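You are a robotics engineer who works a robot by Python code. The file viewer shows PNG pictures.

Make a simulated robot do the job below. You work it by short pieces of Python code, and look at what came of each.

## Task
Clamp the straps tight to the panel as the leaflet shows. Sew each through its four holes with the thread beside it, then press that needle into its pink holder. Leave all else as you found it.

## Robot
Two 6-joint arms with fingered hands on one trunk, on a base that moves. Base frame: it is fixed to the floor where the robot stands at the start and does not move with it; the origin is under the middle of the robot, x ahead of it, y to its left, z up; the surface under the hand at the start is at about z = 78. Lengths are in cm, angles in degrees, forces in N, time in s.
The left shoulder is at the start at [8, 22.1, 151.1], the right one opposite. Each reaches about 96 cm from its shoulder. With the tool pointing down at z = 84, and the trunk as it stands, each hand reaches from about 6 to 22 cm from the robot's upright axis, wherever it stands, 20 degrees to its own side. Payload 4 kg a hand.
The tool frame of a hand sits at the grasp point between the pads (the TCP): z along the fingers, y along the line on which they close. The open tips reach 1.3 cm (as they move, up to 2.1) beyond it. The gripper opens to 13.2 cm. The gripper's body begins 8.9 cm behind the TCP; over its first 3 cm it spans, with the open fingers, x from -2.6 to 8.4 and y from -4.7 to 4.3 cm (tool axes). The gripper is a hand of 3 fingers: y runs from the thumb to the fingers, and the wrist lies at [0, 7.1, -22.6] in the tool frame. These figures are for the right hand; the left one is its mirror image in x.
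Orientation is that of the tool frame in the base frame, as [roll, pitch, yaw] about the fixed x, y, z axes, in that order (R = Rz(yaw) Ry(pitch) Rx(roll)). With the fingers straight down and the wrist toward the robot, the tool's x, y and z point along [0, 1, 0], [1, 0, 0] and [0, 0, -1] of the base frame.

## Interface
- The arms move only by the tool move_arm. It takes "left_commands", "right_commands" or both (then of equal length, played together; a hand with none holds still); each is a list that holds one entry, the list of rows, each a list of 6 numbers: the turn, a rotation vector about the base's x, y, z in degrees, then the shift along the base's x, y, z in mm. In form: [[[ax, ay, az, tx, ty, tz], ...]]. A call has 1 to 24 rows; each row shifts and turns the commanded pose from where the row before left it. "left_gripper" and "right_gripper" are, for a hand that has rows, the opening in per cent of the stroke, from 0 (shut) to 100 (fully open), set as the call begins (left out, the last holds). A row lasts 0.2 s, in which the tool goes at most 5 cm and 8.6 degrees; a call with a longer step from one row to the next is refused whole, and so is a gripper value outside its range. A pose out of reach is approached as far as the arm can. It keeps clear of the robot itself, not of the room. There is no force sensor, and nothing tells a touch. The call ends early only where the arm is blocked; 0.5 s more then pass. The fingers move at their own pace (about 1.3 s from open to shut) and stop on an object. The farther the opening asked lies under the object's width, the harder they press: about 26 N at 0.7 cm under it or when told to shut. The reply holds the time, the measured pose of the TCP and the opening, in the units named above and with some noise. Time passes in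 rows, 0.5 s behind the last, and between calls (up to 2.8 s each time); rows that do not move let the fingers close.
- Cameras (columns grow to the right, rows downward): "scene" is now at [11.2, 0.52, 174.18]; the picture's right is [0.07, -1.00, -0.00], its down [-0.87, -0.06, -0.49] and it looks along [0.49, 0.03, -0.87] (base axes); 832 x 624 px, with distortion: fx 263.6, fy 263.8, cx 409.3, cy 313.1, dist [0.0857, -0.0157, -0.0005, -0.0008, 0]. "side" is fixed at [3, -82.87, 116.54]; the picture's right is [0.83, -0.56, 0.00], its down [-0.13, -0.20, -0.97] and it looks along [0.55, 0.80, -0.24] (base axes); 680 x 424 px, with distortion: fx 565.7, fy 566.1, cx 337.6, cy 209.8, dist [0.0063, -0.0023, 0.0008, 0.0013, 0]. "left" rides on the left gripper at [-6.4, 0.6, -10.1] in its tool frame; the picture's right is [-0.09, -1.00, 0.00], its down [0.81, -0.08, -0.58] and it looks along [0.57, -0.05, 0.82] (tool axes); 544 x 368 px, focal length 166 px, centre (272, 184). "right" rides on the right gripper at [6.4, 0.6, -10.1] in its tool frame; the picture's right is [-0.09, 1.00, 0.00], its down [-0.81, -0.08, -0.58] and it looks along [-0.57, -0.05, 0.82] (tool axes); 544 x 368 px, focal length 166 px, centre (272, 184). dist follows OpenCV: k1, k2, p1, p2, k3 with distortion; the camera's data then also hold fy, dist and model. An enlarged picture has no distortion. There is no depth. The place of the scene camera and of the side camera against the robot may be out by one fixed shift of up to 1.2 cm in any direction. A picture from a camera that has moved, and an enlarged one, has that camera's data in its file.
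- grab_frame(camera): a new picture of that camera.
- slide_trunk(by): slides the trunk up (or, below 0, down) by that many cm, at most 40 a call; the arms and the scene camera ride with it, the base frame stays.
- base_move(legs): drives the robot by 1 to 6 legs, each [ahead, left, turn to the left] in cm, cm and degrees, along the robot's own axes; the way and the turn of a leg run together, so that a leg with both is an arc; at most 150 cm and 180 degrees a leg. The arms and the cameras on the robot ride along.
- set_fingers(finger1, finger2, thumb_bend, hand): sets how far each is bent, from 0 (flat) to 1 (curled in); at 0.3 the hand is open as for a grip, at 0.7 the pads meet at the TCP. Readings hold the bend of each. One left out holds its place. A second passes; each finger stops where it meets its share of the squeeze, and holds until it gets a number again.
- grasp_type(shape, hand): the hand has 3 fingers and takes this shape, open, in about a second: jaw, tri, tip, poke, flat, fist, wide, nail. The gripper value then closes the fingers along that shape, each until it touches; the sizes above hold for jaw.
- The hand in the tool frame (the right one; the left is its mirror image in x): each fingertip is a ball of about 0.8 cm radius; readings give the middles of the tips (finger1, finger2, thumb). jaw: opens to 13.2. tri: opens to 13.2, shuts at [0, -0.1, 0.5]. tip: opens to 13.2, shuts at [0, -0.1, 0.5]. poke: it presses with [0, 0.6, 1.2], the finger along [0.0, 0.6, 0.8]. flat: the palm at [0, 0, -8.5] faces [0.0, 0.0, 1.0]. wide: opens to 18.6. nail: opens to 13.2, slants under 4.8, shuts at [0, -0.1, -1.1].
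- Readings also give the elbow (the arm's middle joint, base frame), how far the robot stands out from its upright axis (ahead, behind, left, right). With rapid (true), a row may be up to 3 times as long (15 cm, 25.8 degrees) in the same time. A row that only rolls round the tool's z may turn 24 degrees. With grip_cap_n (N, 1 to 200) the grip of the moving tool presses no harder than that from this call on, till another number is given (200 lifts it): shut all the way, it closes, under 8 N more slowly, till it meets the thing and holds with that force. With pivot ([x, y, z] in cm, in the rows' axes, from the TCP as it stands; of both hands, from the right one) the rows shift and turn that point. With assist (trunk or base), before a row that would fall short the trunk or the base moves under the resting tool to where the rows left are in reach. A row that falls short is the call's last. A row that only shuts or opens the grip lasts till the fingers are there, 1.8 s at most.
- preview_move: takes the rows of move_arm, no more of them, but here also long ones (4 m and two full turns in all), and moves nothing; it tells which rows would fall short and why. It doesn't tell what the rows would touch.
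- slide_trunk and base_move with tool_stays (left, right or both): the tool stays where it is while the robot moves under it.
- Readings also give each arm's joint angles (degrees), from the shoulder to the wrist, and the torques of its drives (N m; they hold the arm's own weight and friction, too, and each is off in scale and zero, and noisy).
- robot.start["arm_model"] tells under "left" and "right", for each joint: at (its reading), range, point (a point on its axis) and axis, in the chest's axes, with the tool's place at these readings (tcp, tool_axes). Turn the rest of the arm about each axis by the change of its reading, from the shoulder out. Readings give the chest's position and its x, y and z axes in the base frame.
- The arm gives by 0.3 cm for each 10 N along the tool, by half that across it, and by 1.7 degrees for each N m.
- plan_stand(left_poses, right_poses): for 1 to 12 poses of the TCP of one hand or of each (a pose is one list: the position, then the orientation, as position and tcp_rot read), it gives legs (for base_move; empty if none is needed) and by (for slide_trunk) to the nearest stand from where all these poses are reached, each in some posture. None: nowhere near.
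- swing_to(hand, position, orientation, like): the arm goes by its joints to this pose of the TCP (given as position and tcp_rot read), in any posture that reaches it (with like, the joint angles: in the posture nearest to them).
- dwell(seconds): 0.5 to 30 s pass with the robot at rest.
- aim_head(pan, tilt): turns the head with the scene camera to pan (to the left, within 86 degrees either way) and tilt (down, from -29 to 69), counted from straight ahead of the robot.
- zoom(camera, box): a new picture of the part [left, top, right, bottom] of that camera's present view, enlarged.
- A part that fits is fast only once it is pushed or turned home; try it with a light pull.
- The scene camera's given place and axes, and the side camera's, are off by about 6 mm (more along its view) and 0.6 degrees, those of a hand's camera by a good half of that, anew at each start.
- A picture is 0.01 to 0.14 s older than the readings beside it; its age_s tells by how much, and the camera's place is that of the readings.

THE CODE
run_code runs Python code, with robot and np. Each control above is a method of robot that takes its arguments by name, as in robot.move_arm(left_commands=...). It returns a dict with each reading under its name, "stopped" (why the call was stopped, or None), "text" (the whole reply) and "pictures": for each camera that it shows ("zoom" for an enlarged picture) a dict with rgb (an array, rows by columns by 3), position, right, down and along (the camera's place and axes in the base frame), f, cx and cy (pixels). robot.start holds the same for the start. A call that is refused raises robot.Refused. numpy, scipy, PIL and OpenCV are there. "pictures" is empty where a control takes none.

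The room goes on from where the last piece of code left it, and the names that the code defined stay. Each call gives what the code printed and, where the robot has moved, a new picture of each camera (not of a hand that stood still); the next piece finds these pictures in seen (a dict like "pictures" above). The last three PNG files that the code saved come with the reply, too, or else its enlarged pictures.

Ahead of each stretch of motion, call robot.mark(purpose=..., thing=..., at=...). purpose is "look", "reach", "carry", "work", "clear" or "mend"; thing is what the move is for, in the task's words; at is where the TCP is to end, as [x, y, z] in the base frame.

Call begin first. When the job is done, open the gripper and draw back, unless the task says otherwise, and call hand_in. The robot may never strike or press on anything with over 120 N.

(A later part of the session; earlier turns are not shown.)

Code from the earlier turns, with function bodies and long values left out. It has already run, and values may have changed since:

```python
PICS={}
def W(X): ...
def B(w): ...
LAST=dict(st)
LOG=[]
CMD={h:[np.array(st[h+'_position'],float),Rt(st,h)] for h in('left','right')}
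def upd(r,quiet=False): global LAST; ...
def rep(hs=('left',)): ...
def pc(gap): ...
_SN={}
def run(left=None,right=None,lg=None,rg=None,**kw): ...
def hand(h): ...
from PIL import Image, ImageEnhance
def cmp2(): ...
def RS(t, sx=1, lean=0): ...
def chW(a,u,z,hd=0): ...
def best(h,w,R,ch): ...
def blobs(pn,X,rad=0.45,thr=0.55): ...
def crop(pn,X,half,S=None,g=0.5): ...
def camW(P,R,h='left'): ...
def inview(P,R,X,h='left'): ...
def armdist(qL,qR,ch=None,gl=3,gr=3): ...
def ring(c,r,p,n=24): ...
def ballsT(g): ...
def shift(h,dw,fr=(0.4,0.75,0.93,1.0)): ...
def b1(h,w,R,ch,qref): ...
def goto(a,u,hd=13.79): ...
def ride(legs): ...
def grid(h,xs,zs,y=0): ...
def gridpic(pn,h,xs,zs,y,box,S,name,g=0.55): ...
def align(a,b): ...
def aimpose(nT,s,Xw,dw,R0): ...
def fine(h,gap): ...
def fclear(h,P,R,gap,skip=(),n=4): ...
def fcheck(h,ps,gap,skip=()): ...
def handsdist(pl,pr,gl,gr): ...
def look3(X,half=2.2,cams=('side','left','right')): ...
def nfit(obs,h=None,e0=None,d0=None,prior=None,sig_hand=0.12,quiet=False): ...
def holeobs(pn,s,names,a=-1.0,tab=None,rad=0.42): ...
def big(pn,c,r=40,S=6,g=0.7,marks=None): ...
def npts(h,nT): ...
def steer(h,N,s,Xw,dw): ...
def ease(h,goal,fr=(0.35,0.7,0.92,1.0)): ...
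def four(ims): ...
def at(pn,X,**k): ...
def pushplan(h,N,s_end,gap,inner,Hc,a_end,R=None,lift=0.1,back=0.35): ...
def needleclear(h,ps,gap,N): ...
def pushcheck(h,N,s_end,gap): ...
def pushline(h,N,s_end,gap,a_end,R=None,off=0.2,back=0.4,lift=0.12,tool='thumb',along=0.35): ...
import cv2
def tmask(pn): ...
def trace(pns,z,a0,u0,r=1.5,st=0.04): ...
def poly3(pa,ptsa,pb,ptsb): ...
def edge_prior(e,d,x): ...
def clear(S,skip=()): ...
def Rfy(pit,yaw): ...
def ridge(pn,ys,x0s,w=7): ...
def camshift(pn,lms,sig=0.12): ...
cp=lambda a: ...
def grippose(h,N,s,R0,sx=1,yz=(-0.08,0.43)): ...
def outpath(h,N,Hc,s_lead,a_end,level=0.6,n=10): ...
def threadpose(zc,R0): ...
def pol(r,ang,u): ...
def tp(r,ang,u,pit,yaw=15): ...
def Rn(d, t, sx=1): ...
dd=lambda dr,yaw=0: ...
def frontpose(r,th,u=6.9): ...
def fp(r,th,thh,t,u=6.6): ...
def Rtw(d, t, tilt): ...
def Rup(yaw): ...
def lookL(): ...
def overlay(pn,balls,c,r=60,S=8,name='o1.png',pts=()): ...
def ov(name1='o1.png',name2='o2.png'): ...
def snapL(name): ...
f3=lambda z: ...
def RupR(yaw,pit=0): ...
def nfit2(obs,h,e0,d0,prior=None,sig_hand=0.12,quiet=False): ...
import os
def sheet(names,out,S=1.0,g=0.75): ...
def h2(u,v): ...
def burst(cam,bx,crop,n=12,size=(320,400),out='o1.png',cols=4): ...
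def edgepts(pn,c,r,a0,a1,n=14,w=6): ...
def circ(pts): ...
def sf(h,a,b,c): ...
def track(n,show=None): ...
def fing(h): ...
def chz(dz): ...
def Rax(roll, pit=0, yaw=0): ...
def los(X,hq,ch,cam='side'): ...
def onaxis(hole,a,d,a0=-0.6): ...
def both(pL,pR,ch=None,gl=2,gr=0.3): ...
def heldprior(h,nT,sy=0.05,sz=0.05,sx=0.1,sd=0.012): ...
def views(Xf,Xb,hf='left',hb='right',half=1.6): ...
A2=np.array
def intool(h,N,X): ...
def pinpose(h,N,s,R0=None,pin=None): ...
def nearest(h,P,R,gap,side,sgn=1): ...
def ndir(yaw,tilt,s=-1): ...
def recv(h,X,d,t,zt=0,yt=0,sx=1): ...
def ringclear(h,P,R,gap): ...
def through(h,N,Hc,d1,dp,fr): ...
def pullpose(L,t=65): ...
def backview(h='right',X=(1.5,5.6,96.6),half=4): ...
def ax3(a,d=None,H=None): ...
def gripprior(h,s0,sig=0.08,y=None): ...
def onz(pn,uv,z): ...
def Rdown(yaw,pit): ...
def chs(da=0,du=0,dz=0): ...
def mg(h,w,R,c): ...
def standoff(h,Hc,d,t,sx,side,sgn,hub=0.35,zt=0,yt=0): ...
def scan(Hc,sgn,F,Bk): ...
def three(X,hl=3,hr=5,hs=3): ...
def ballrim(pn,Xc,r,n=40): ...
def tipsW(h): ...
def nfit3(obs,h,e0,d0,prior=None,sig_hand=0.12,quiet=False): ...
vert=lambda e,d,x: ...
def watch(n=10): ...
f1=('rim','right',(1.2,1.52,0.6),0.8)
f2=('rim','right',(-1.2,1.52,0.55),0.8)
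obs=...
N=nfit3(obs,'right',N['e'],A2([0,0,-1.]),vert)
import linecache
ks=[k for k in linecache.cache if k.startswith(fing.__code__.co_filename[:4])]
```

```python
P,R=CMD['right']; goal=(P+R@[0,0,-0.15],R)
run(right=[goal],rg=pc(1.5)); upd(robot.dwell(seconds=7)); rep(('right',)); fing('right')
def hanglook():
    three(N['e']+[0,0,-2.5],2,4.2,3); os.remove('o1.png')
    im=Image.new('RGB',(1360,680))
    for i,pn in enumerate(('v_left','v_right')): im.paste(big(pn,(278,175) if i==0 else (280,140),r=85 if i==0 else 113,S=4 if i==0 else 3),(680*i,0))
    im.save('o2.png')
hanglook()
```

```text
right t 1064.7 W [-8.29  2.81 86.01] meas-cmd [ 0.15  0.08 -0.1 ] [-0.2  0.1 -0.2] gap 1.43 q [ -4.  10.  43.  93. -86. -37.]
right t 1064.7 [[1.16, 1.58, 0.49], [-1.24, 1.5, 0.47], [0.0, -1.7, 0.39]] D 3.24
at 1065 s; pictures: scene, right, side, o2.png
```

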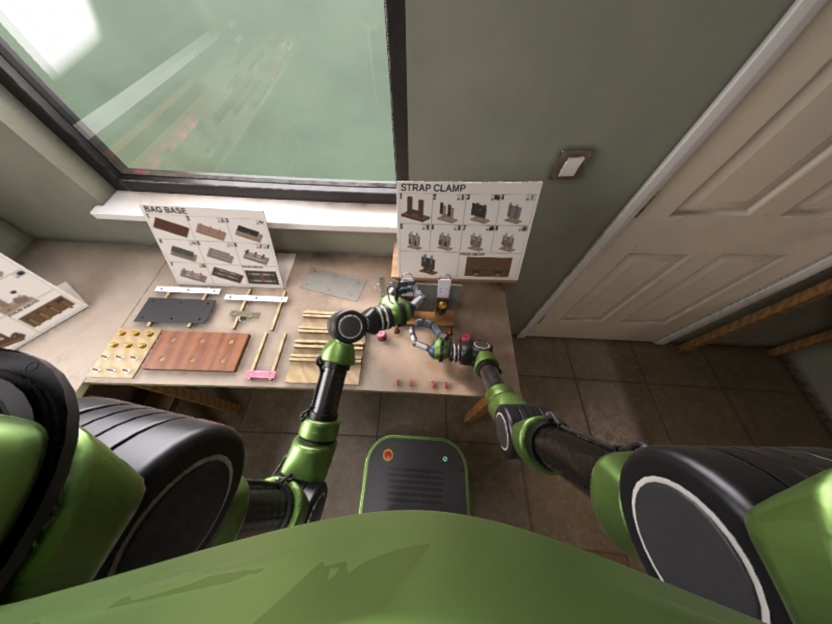

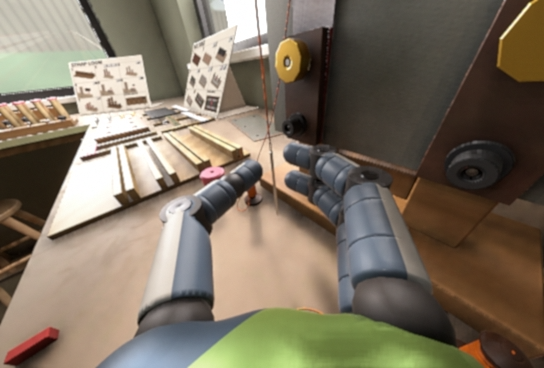

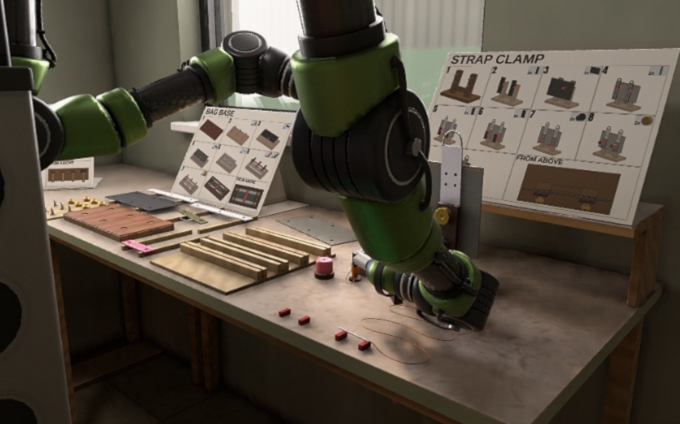

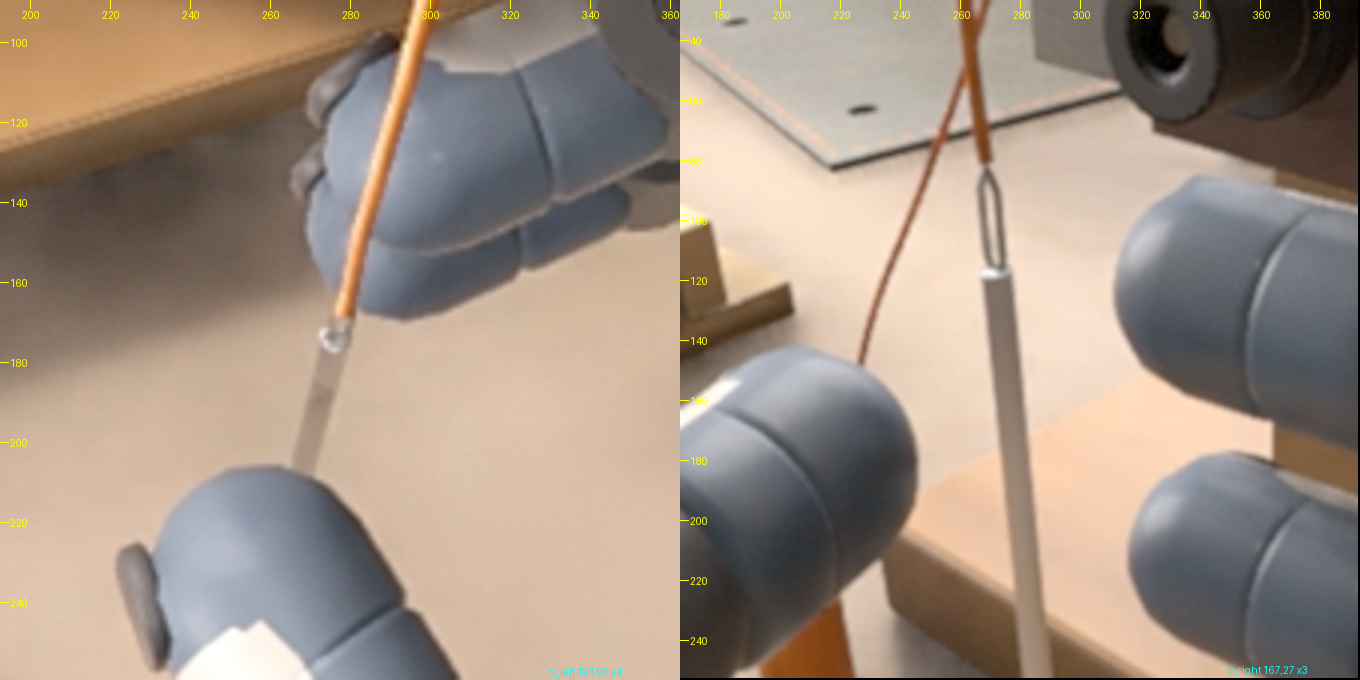

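```python
P,R=CMD['right']; goal=(P+R@[0,0.02,0.10],R)
run(right=[goal]); upd(robot.dwell(seconds=1)); rep(('right',))
hanglook()
```

```text
right t 1066.2 W [-8.35  3.   85.96] meas-cmd [ 0.01  0.21 -0.15] [-0.2  0.1 -0.2] gap 1.43 q [ -4.  11.  43.  93. -86. -37.]
at 1066 s; pictures: scene, side, o2.png
```

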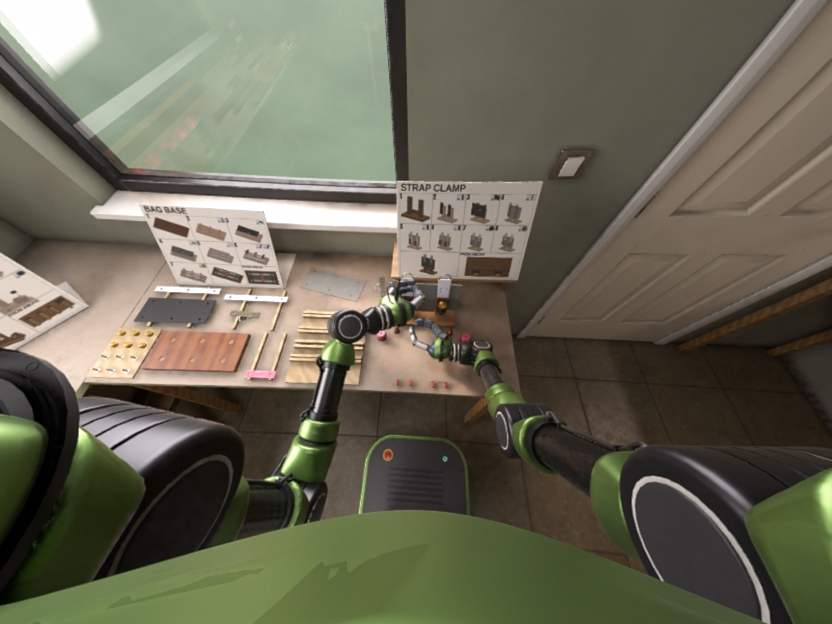

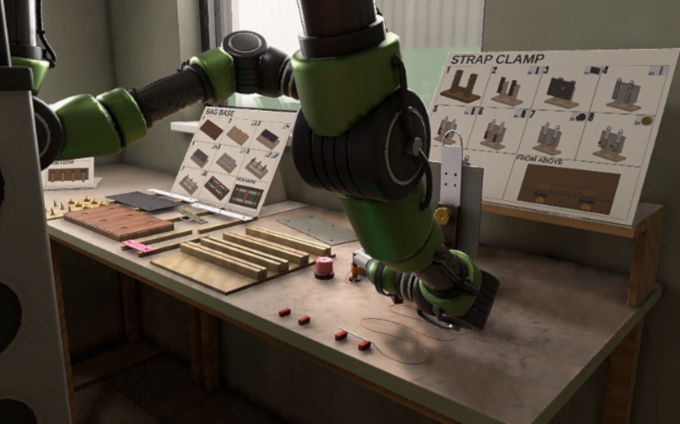

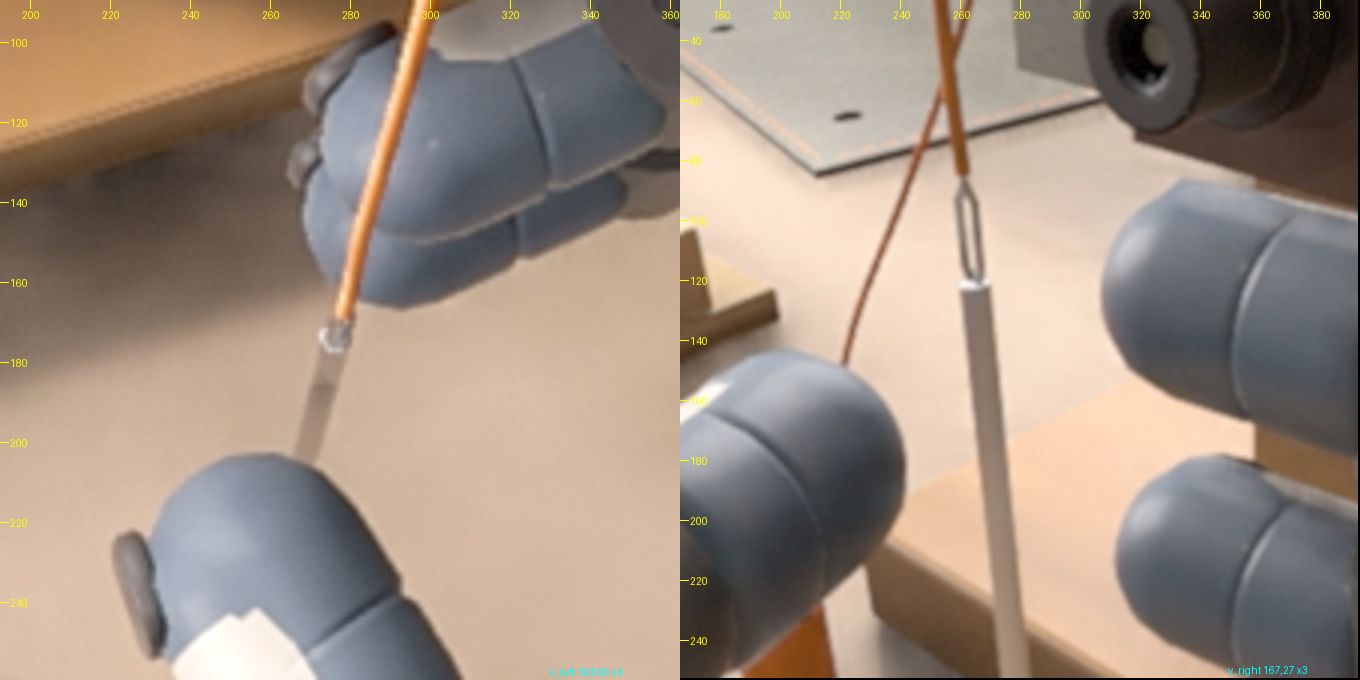

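```python
run(right=[tuple(CMD['right'])],rg=0,grip_cap_n=5); fing('right')
three(N['e']+[0,0,-2.5],2,4.2,3)
```

```text
right t 1067.3 [[1.24, 0.41, 0.49], [-1.21, 0.36, 0.44], [0.09, -0.45, 0.29]] D 0.83
at 1068 s; pictures: scene, right, side, o1.png
```

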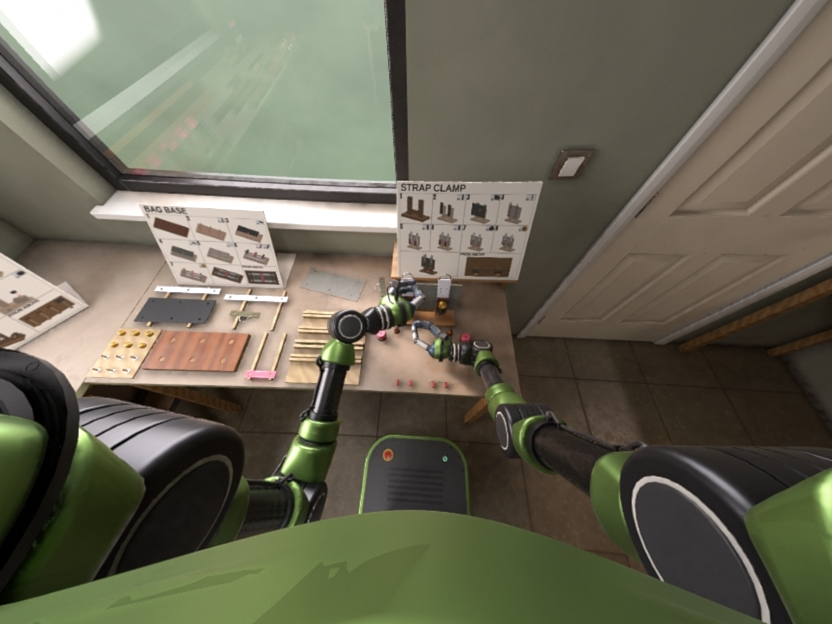

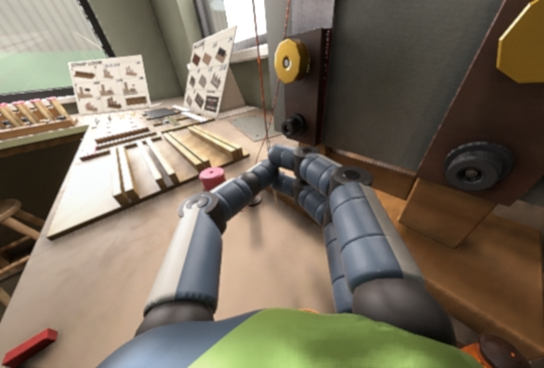

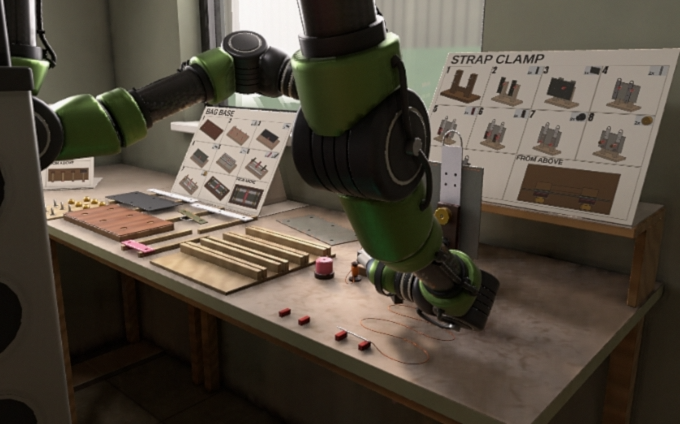

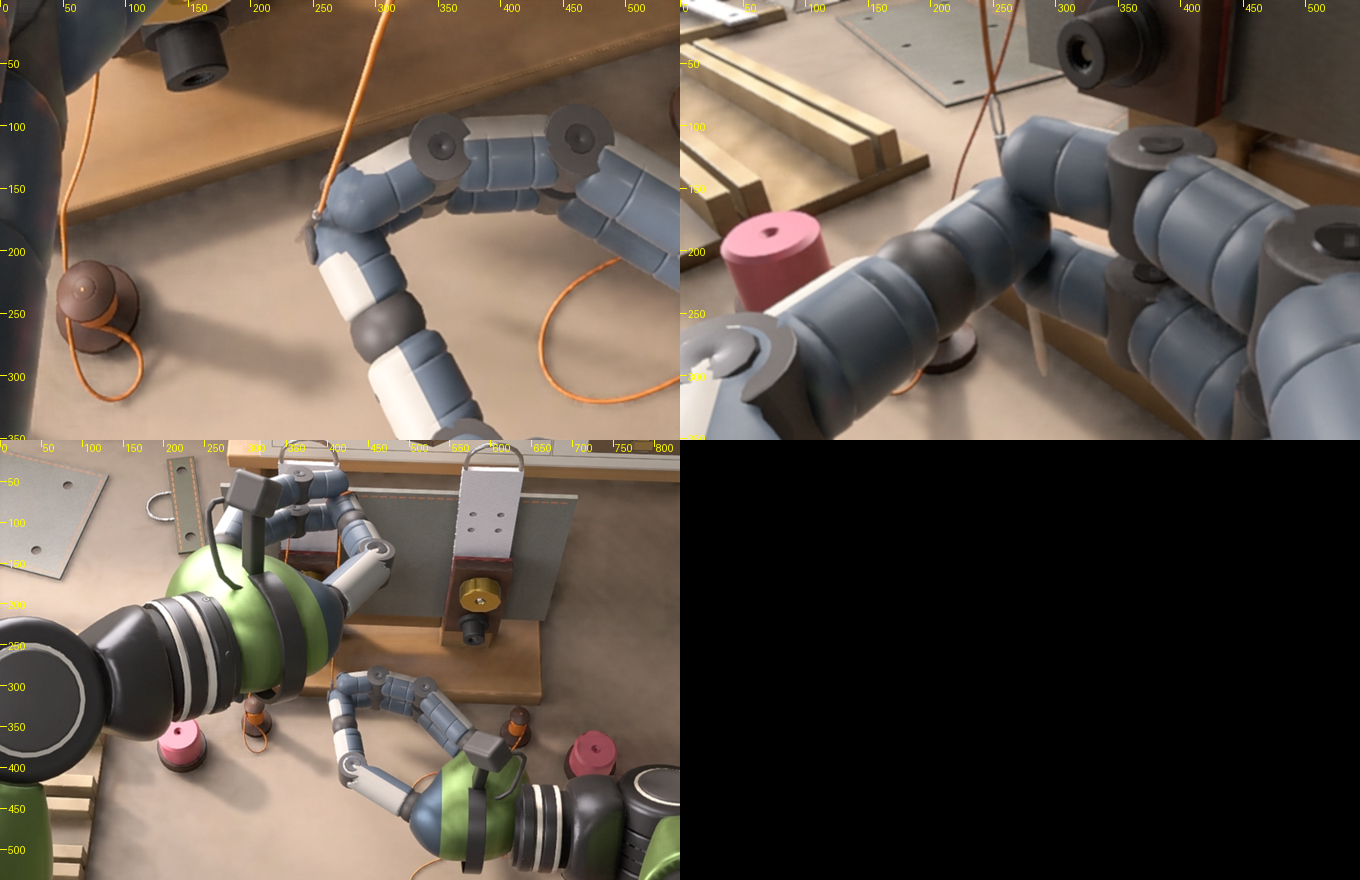

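```python
ref_o2=np.asarray(Image.open('o2.png')).copy() if os.path.exists('o2.png') else None
P,R=CMD['right']; goal=(P+R@[0,-0.02,0.04],R)
run(right=[goal],rg=pc(1.5)); upd(robot.dwell(seconds=7)); rep(('right',)); fing('right')
hanglook()
def tshift(a,b,box,m=40):
    x0,y0,x1,y1=box; T=a[y0:y1,x0:x1].astype(np.float32); S=b[y0-m:y1+m,x0-m:x1+m].astype(np.float32); r=cv2.matchTemplate(S,T,cv2.TM_CCOEFF_NORMED); j,i=np.unravel_index(r.argmax(),r.shape); return A2([i-m,j-m])/4,round(float(r.max()),2)
def delta():
    b=np.asarray(Image.open('o2.png')); f=tshift(ref_o2,b,(420,180,600,330)); t=tshift(ref_o2,b,(130,480,330,620)); n=tshift(ref_o2,b,(305,318,365,420)); d=n[0]-(f[0]+t[0])/2
    print('fingers',f,'thumb',t,'needle',n,' z %.3f'%(0.505+d@[-0.94,-0.34]/32),'dy %.2f'%(d@[0.34,-0.94]/32))
if ref_o2 is not None: delta()
```

```text
right t 1079.2 W [-8.35  3.   85.96] meas-cmd [-0.    0.17 -0.15] [-0.2  0.1 -0.2] gap 1.45 q [ -4.  11.  43.  93. -86. -37.]
right t 1079.2 [[1.23, 1.51, 0.5], [-1.22, 1.46, 0.54], [0.01, -1.63, 0.41]] D 3.11
fingers (array([-0.75,  0.25]), 1.0) thumb (array([ 1.25, -1.25]), 1.0) needle (array([-0.25, -0.25]), 0.91)  z 0.517 dy -0.01
at 1079 s; pictures: scene, right, side, o2.png
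```

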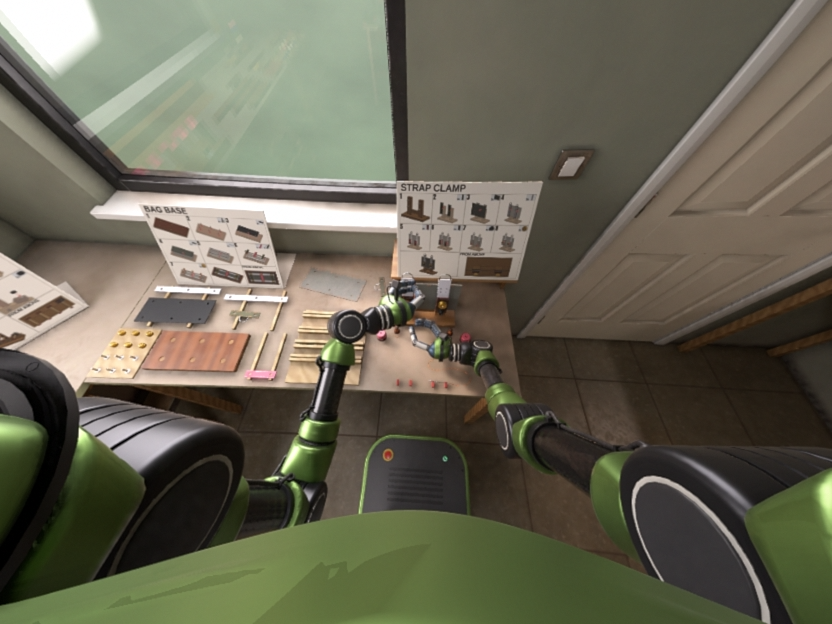

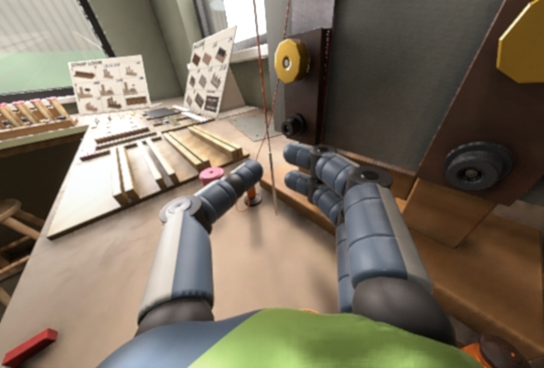

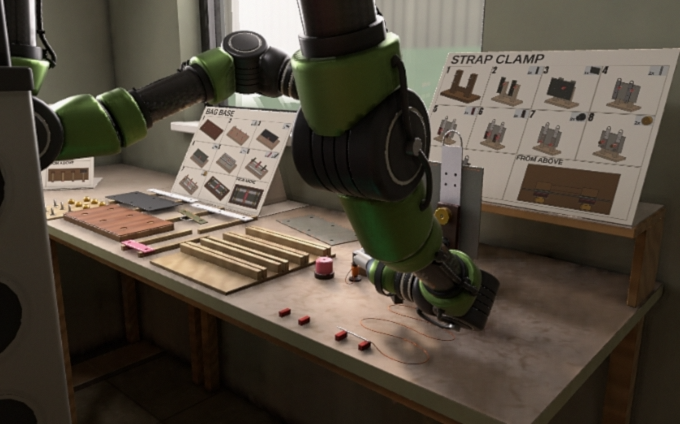

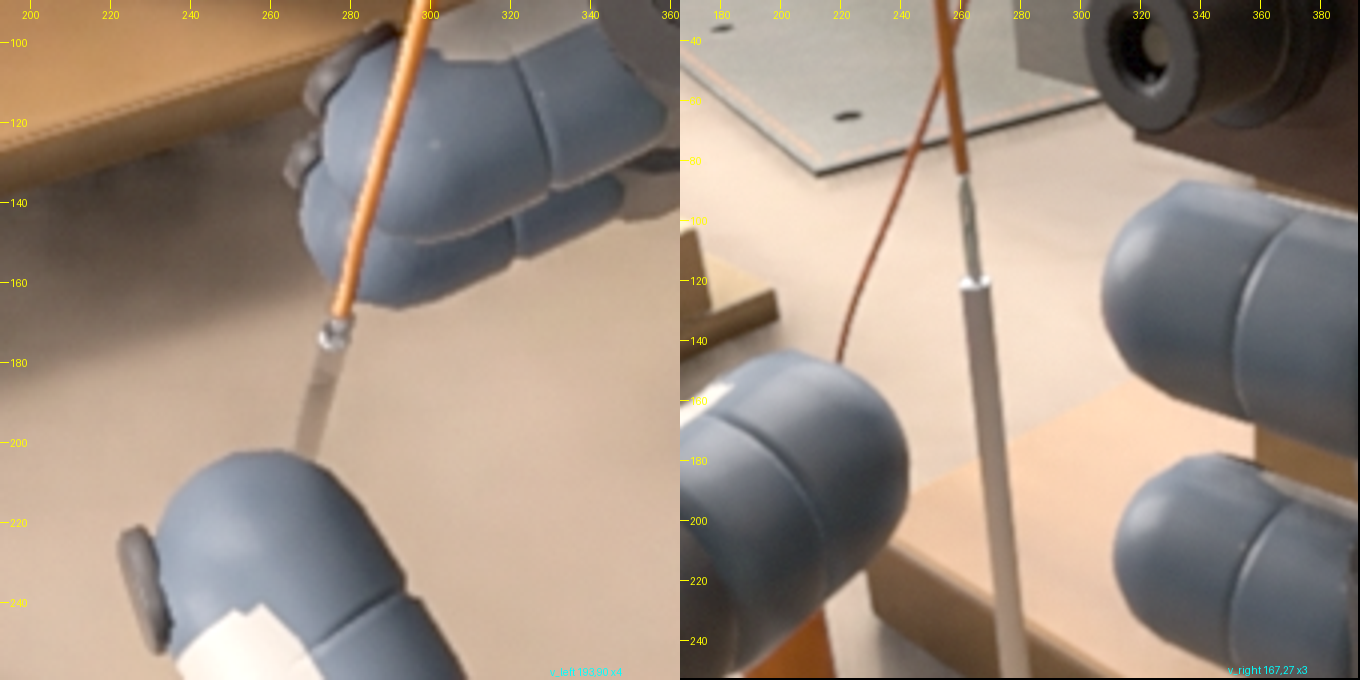

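```python
P,R=CMD['right']; goal=(P+R@[0,0.0,0.05],R)
run(right=[goal]); rep(('right',)); hanglook(); delta(); os.remove('o2.png')
```

```text
right t 1079.6 W [-8.19  2.96 86.09] meas-cmd [ 0.13  0.09 -0.02] [-0.2  0.1 -0.2] gap 1.45 q [ -5.  11.  42.  93. -86. -37.]
fingers (array([-3.75, -1.75]), 1.0) thumb (array([-2.5, -3. ]), 1.0) needle (array([-0.5,  0. ]), 0.92)  z 0.403 dy -0.04
at 1080 s; pictures: scene, side, 2531_zoom.png, 2533_zoom.png, 2535_zoom.png
```

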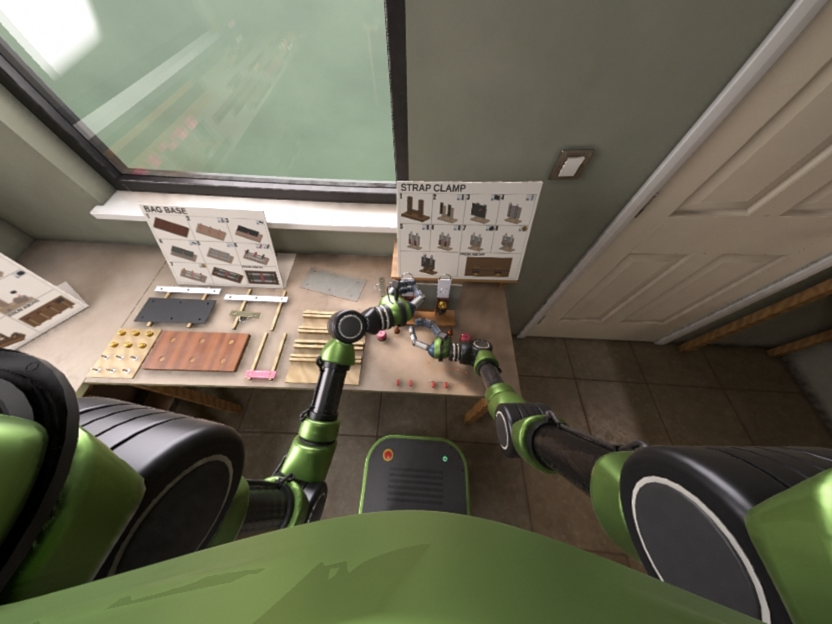

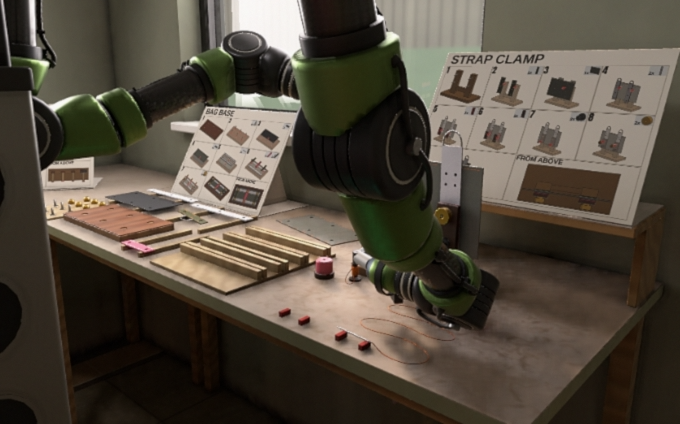

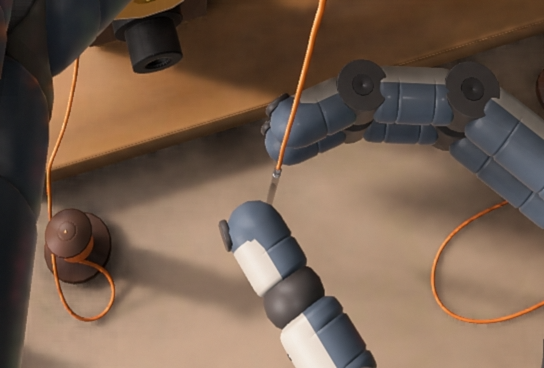

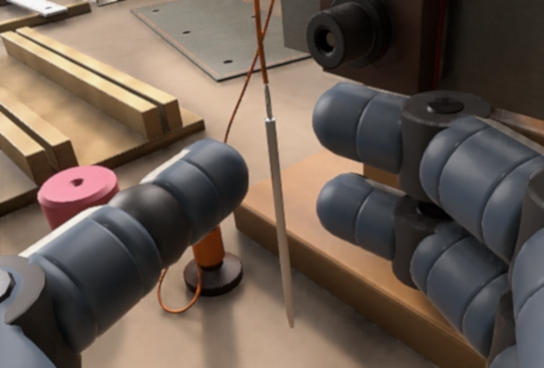

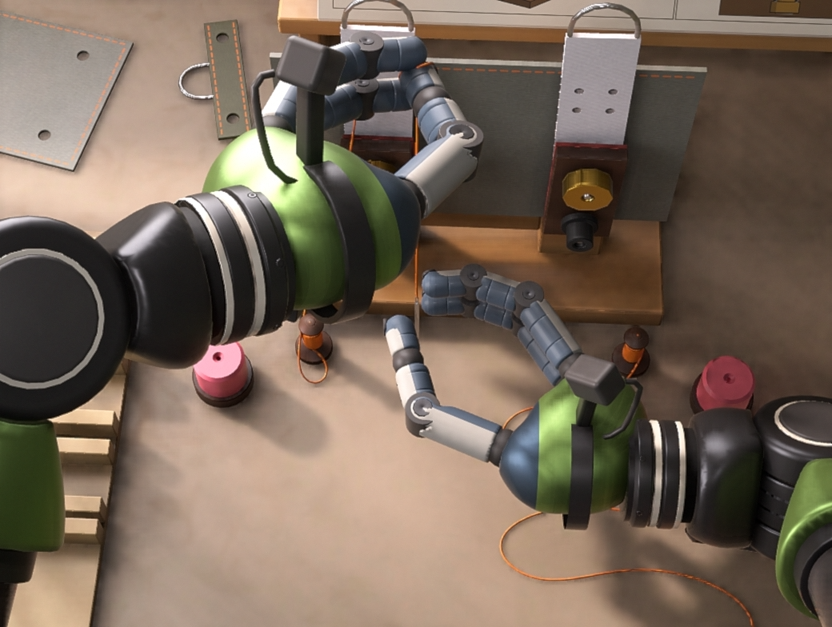

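```python
run(right=[tuple(CMD['right'])],rg=0,grip_cap_n=1.5); fing('right'); print(LAST['right_finger_gap'])
three(N['e']+[0,0,-2.5],2,4.2,3)
```

```text
right t 1080.8 [[1.13, 0.62, 0.46], [-1.15, 0.51, 0.52], [0.06, -0.64, 0.27]] D 1.21
0.01
at 1082 s; pictures: scene, right, side, o1.png
```

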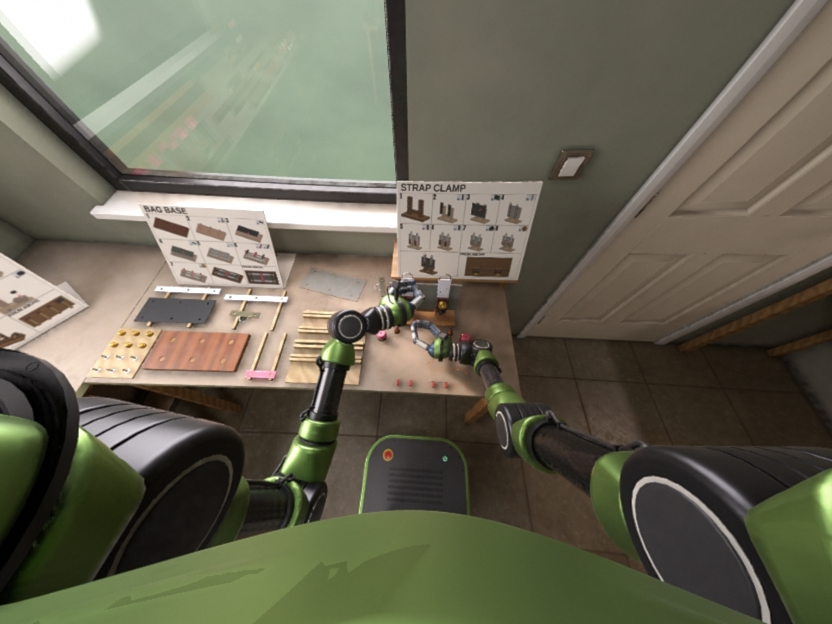

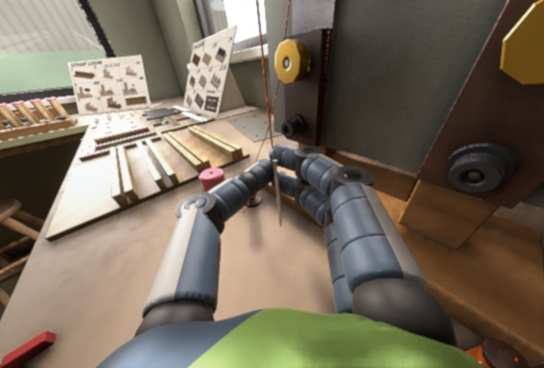

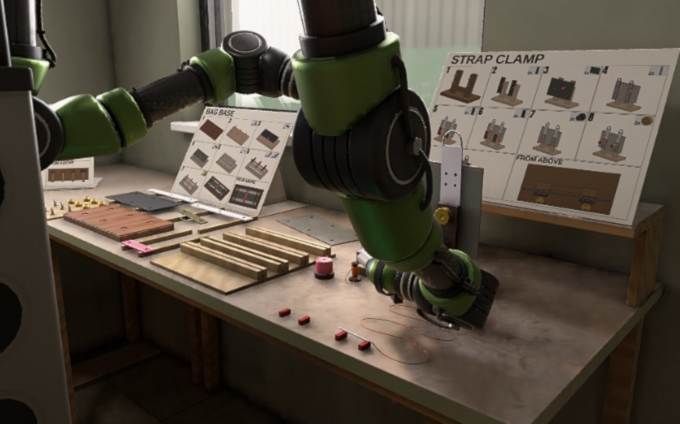

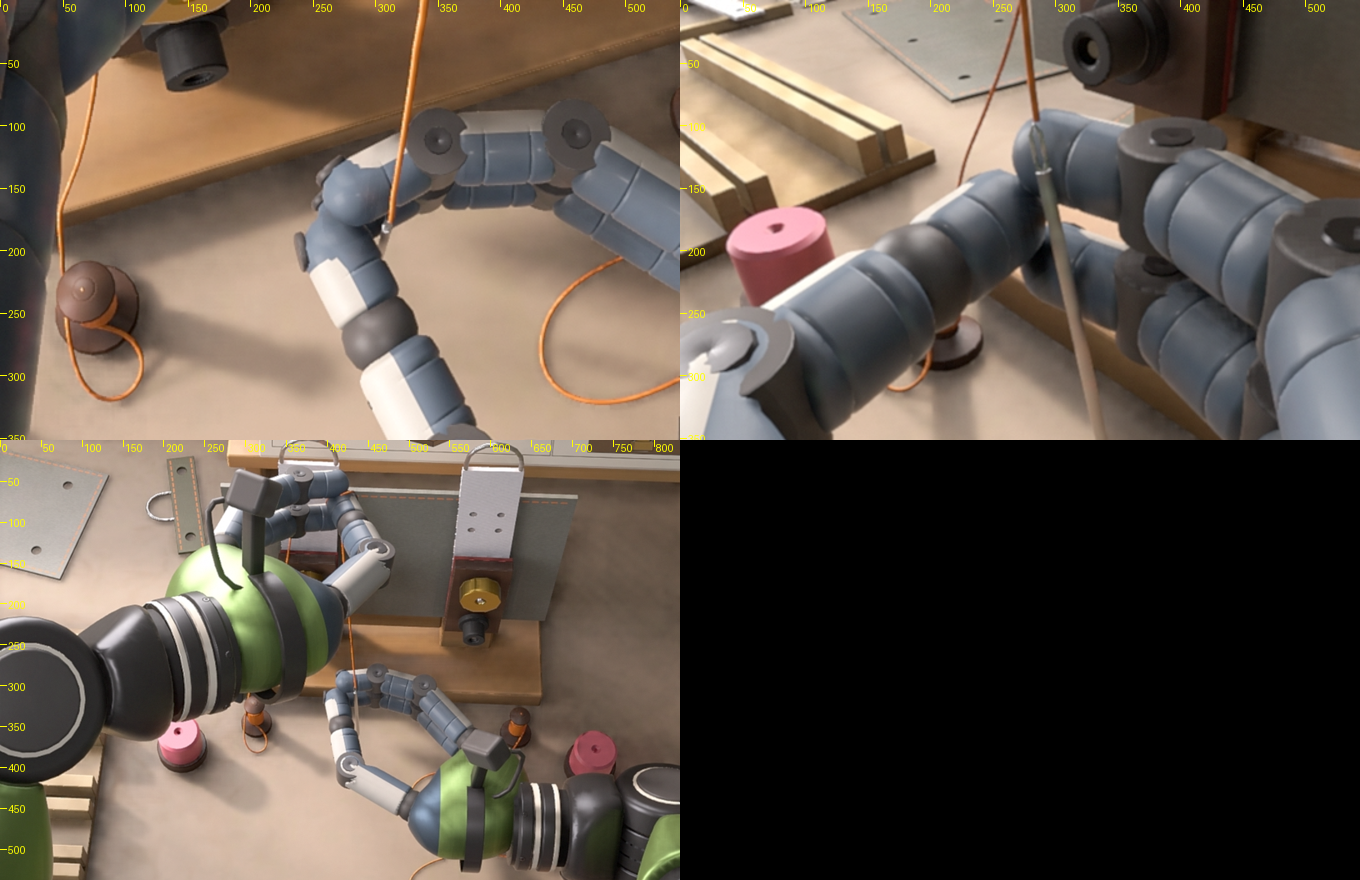

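```python
P,R=CMD['right']; goal=(P+R@[0.16,0.02,-0.06],R)
run(right=[goal],rg=pc(1.5),grip_cap_n=5); upd(robot.dwell(seconds=7)); rep(('right',)); fing('right')
hanglook()
def delta():
    b=np.asarray(Image.open('o2.png')); f=tshift(ref_o2,b,(420,180,600,330)); t=tshift(ref_o2,b,(130,480,330,620)); n=tshift(ref_o2,b,(305,318,365,420)); d=n[0]-(f[0]+t[0])/2
    dx=(CMD['right'][1].T@(hand('right')[0]-Pref))[0]; d=d+dx*A2([1.9,-6.5])
    z=0.505+d@[-0.94,-0.34]/32; print('fingers',f,'thumb',t,'needle',n,'dx %.2f  z %.3f'%(dx,z),'dy %.2f'%(d@[0.34,-0.94]/32)); return z
Pref=B([-8.35,3.0,85.96]); delta()
```

```text
right t 1090.1 W [-8.3   2.86 86.28] meas-cmd [0.05 0.05 0.01] [-0.2  0.1 -0.2] gap 1.67 q [ -5.  10.  43.  93. -86. -36.]
right t 1090.1 [[1.19, 1.55, 0.5], [-1.19, 1.5, 0.49], [-0.01, -1.79, 0.32]] D 3.31
fingers (array([-1.  ,  1.25]), 0.99) thumb (array([-0.5,  0.5]), 1.0) needle (array([ 0.5, -0.5]), 0.86) dx 0.19  z 0.485 dy 0.09
at 1090 s; pictures: scene, right, side, o2.png
```

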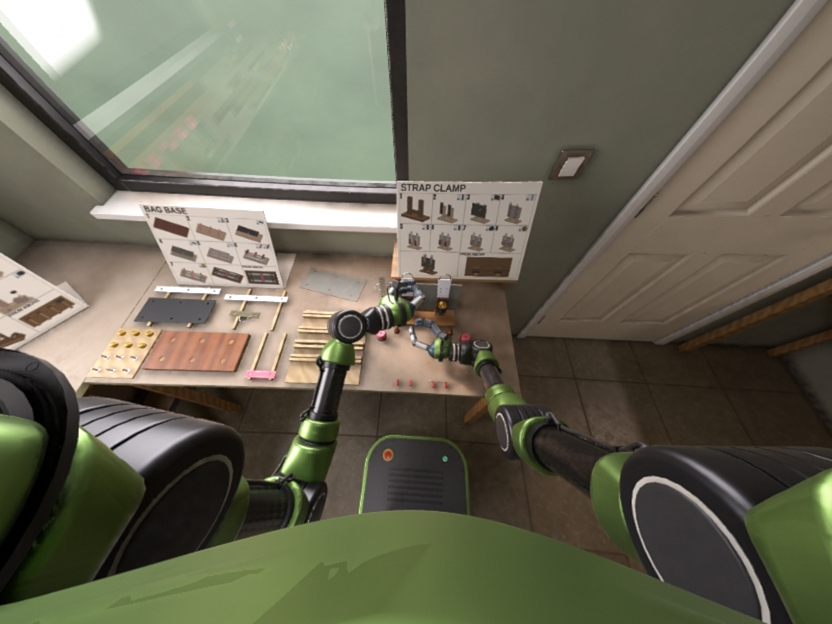

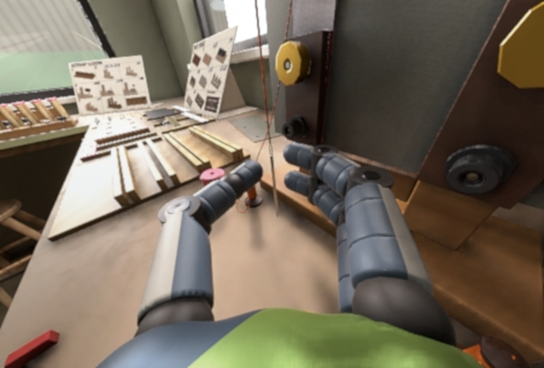

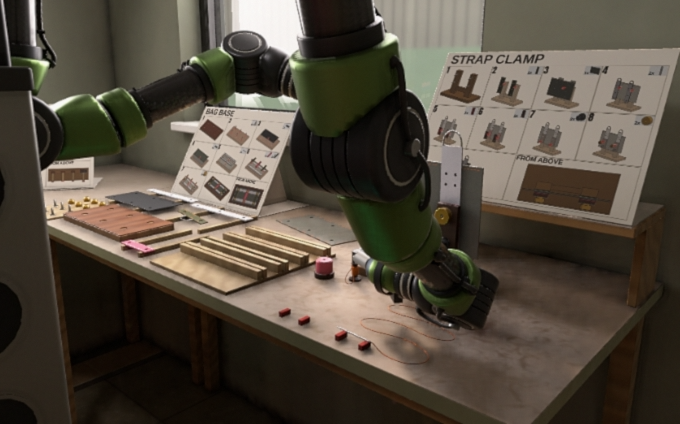

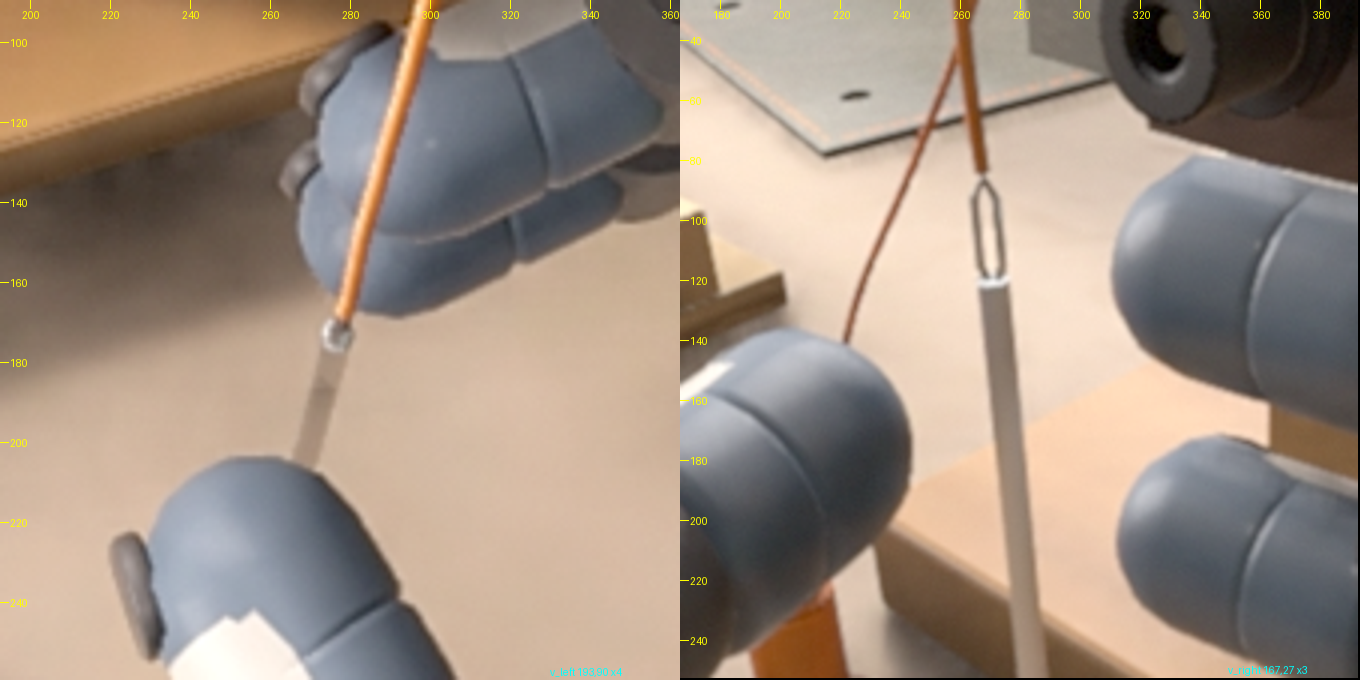

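```python
z=0.485; sgn=-1
for it in range(4):
    P,R=CMD['right']; run(right=[(P+R@[0.12*sgn,0.0,z-0.462],R)]); sgn=-sgn
    hanglook(); z=delta()
    if 0.448<=z<=0.476: break
if 0.448<=z<=0.476:
    run(right=[tuple(CMD['right'])],rg=0,grip_cap_n=5); fing('right')
    three(N['e']+[0,0,-2.5],2,4.2,3)
```

```text
fingers (array([-1.,  2.]), 0.99) thumb (array([-0.5 ,  1.25]), 1.0) needle (array([ 0.25, -0.25]), 0.88) dx 0.15  z 0.498 dy 0.10
fingers (array([-2.25, -1.  ]), 0.99) thumb (array([-1.5 , -2.25]), 1.0) needle (array([0.25, 0.25]), 0.89) dx 0.13  z 0.424 dy -0.01
fingers (array([-1.75,  0.25]), 0.99) thumb (array([-1.  , -0.75]), 1.0) needle (array([0.25, 0.25]), 0.88) dx 0.13  z 0.454 dy 0.03
right t 1093.1 [[1.24, 0.62, 0.49], [-1.14, 0.5, 0.56], [-0.07, -0.59, 0.3]] D 1.15
at 1093 s; pictures: scene, right, side, o2.png, o1.png
```

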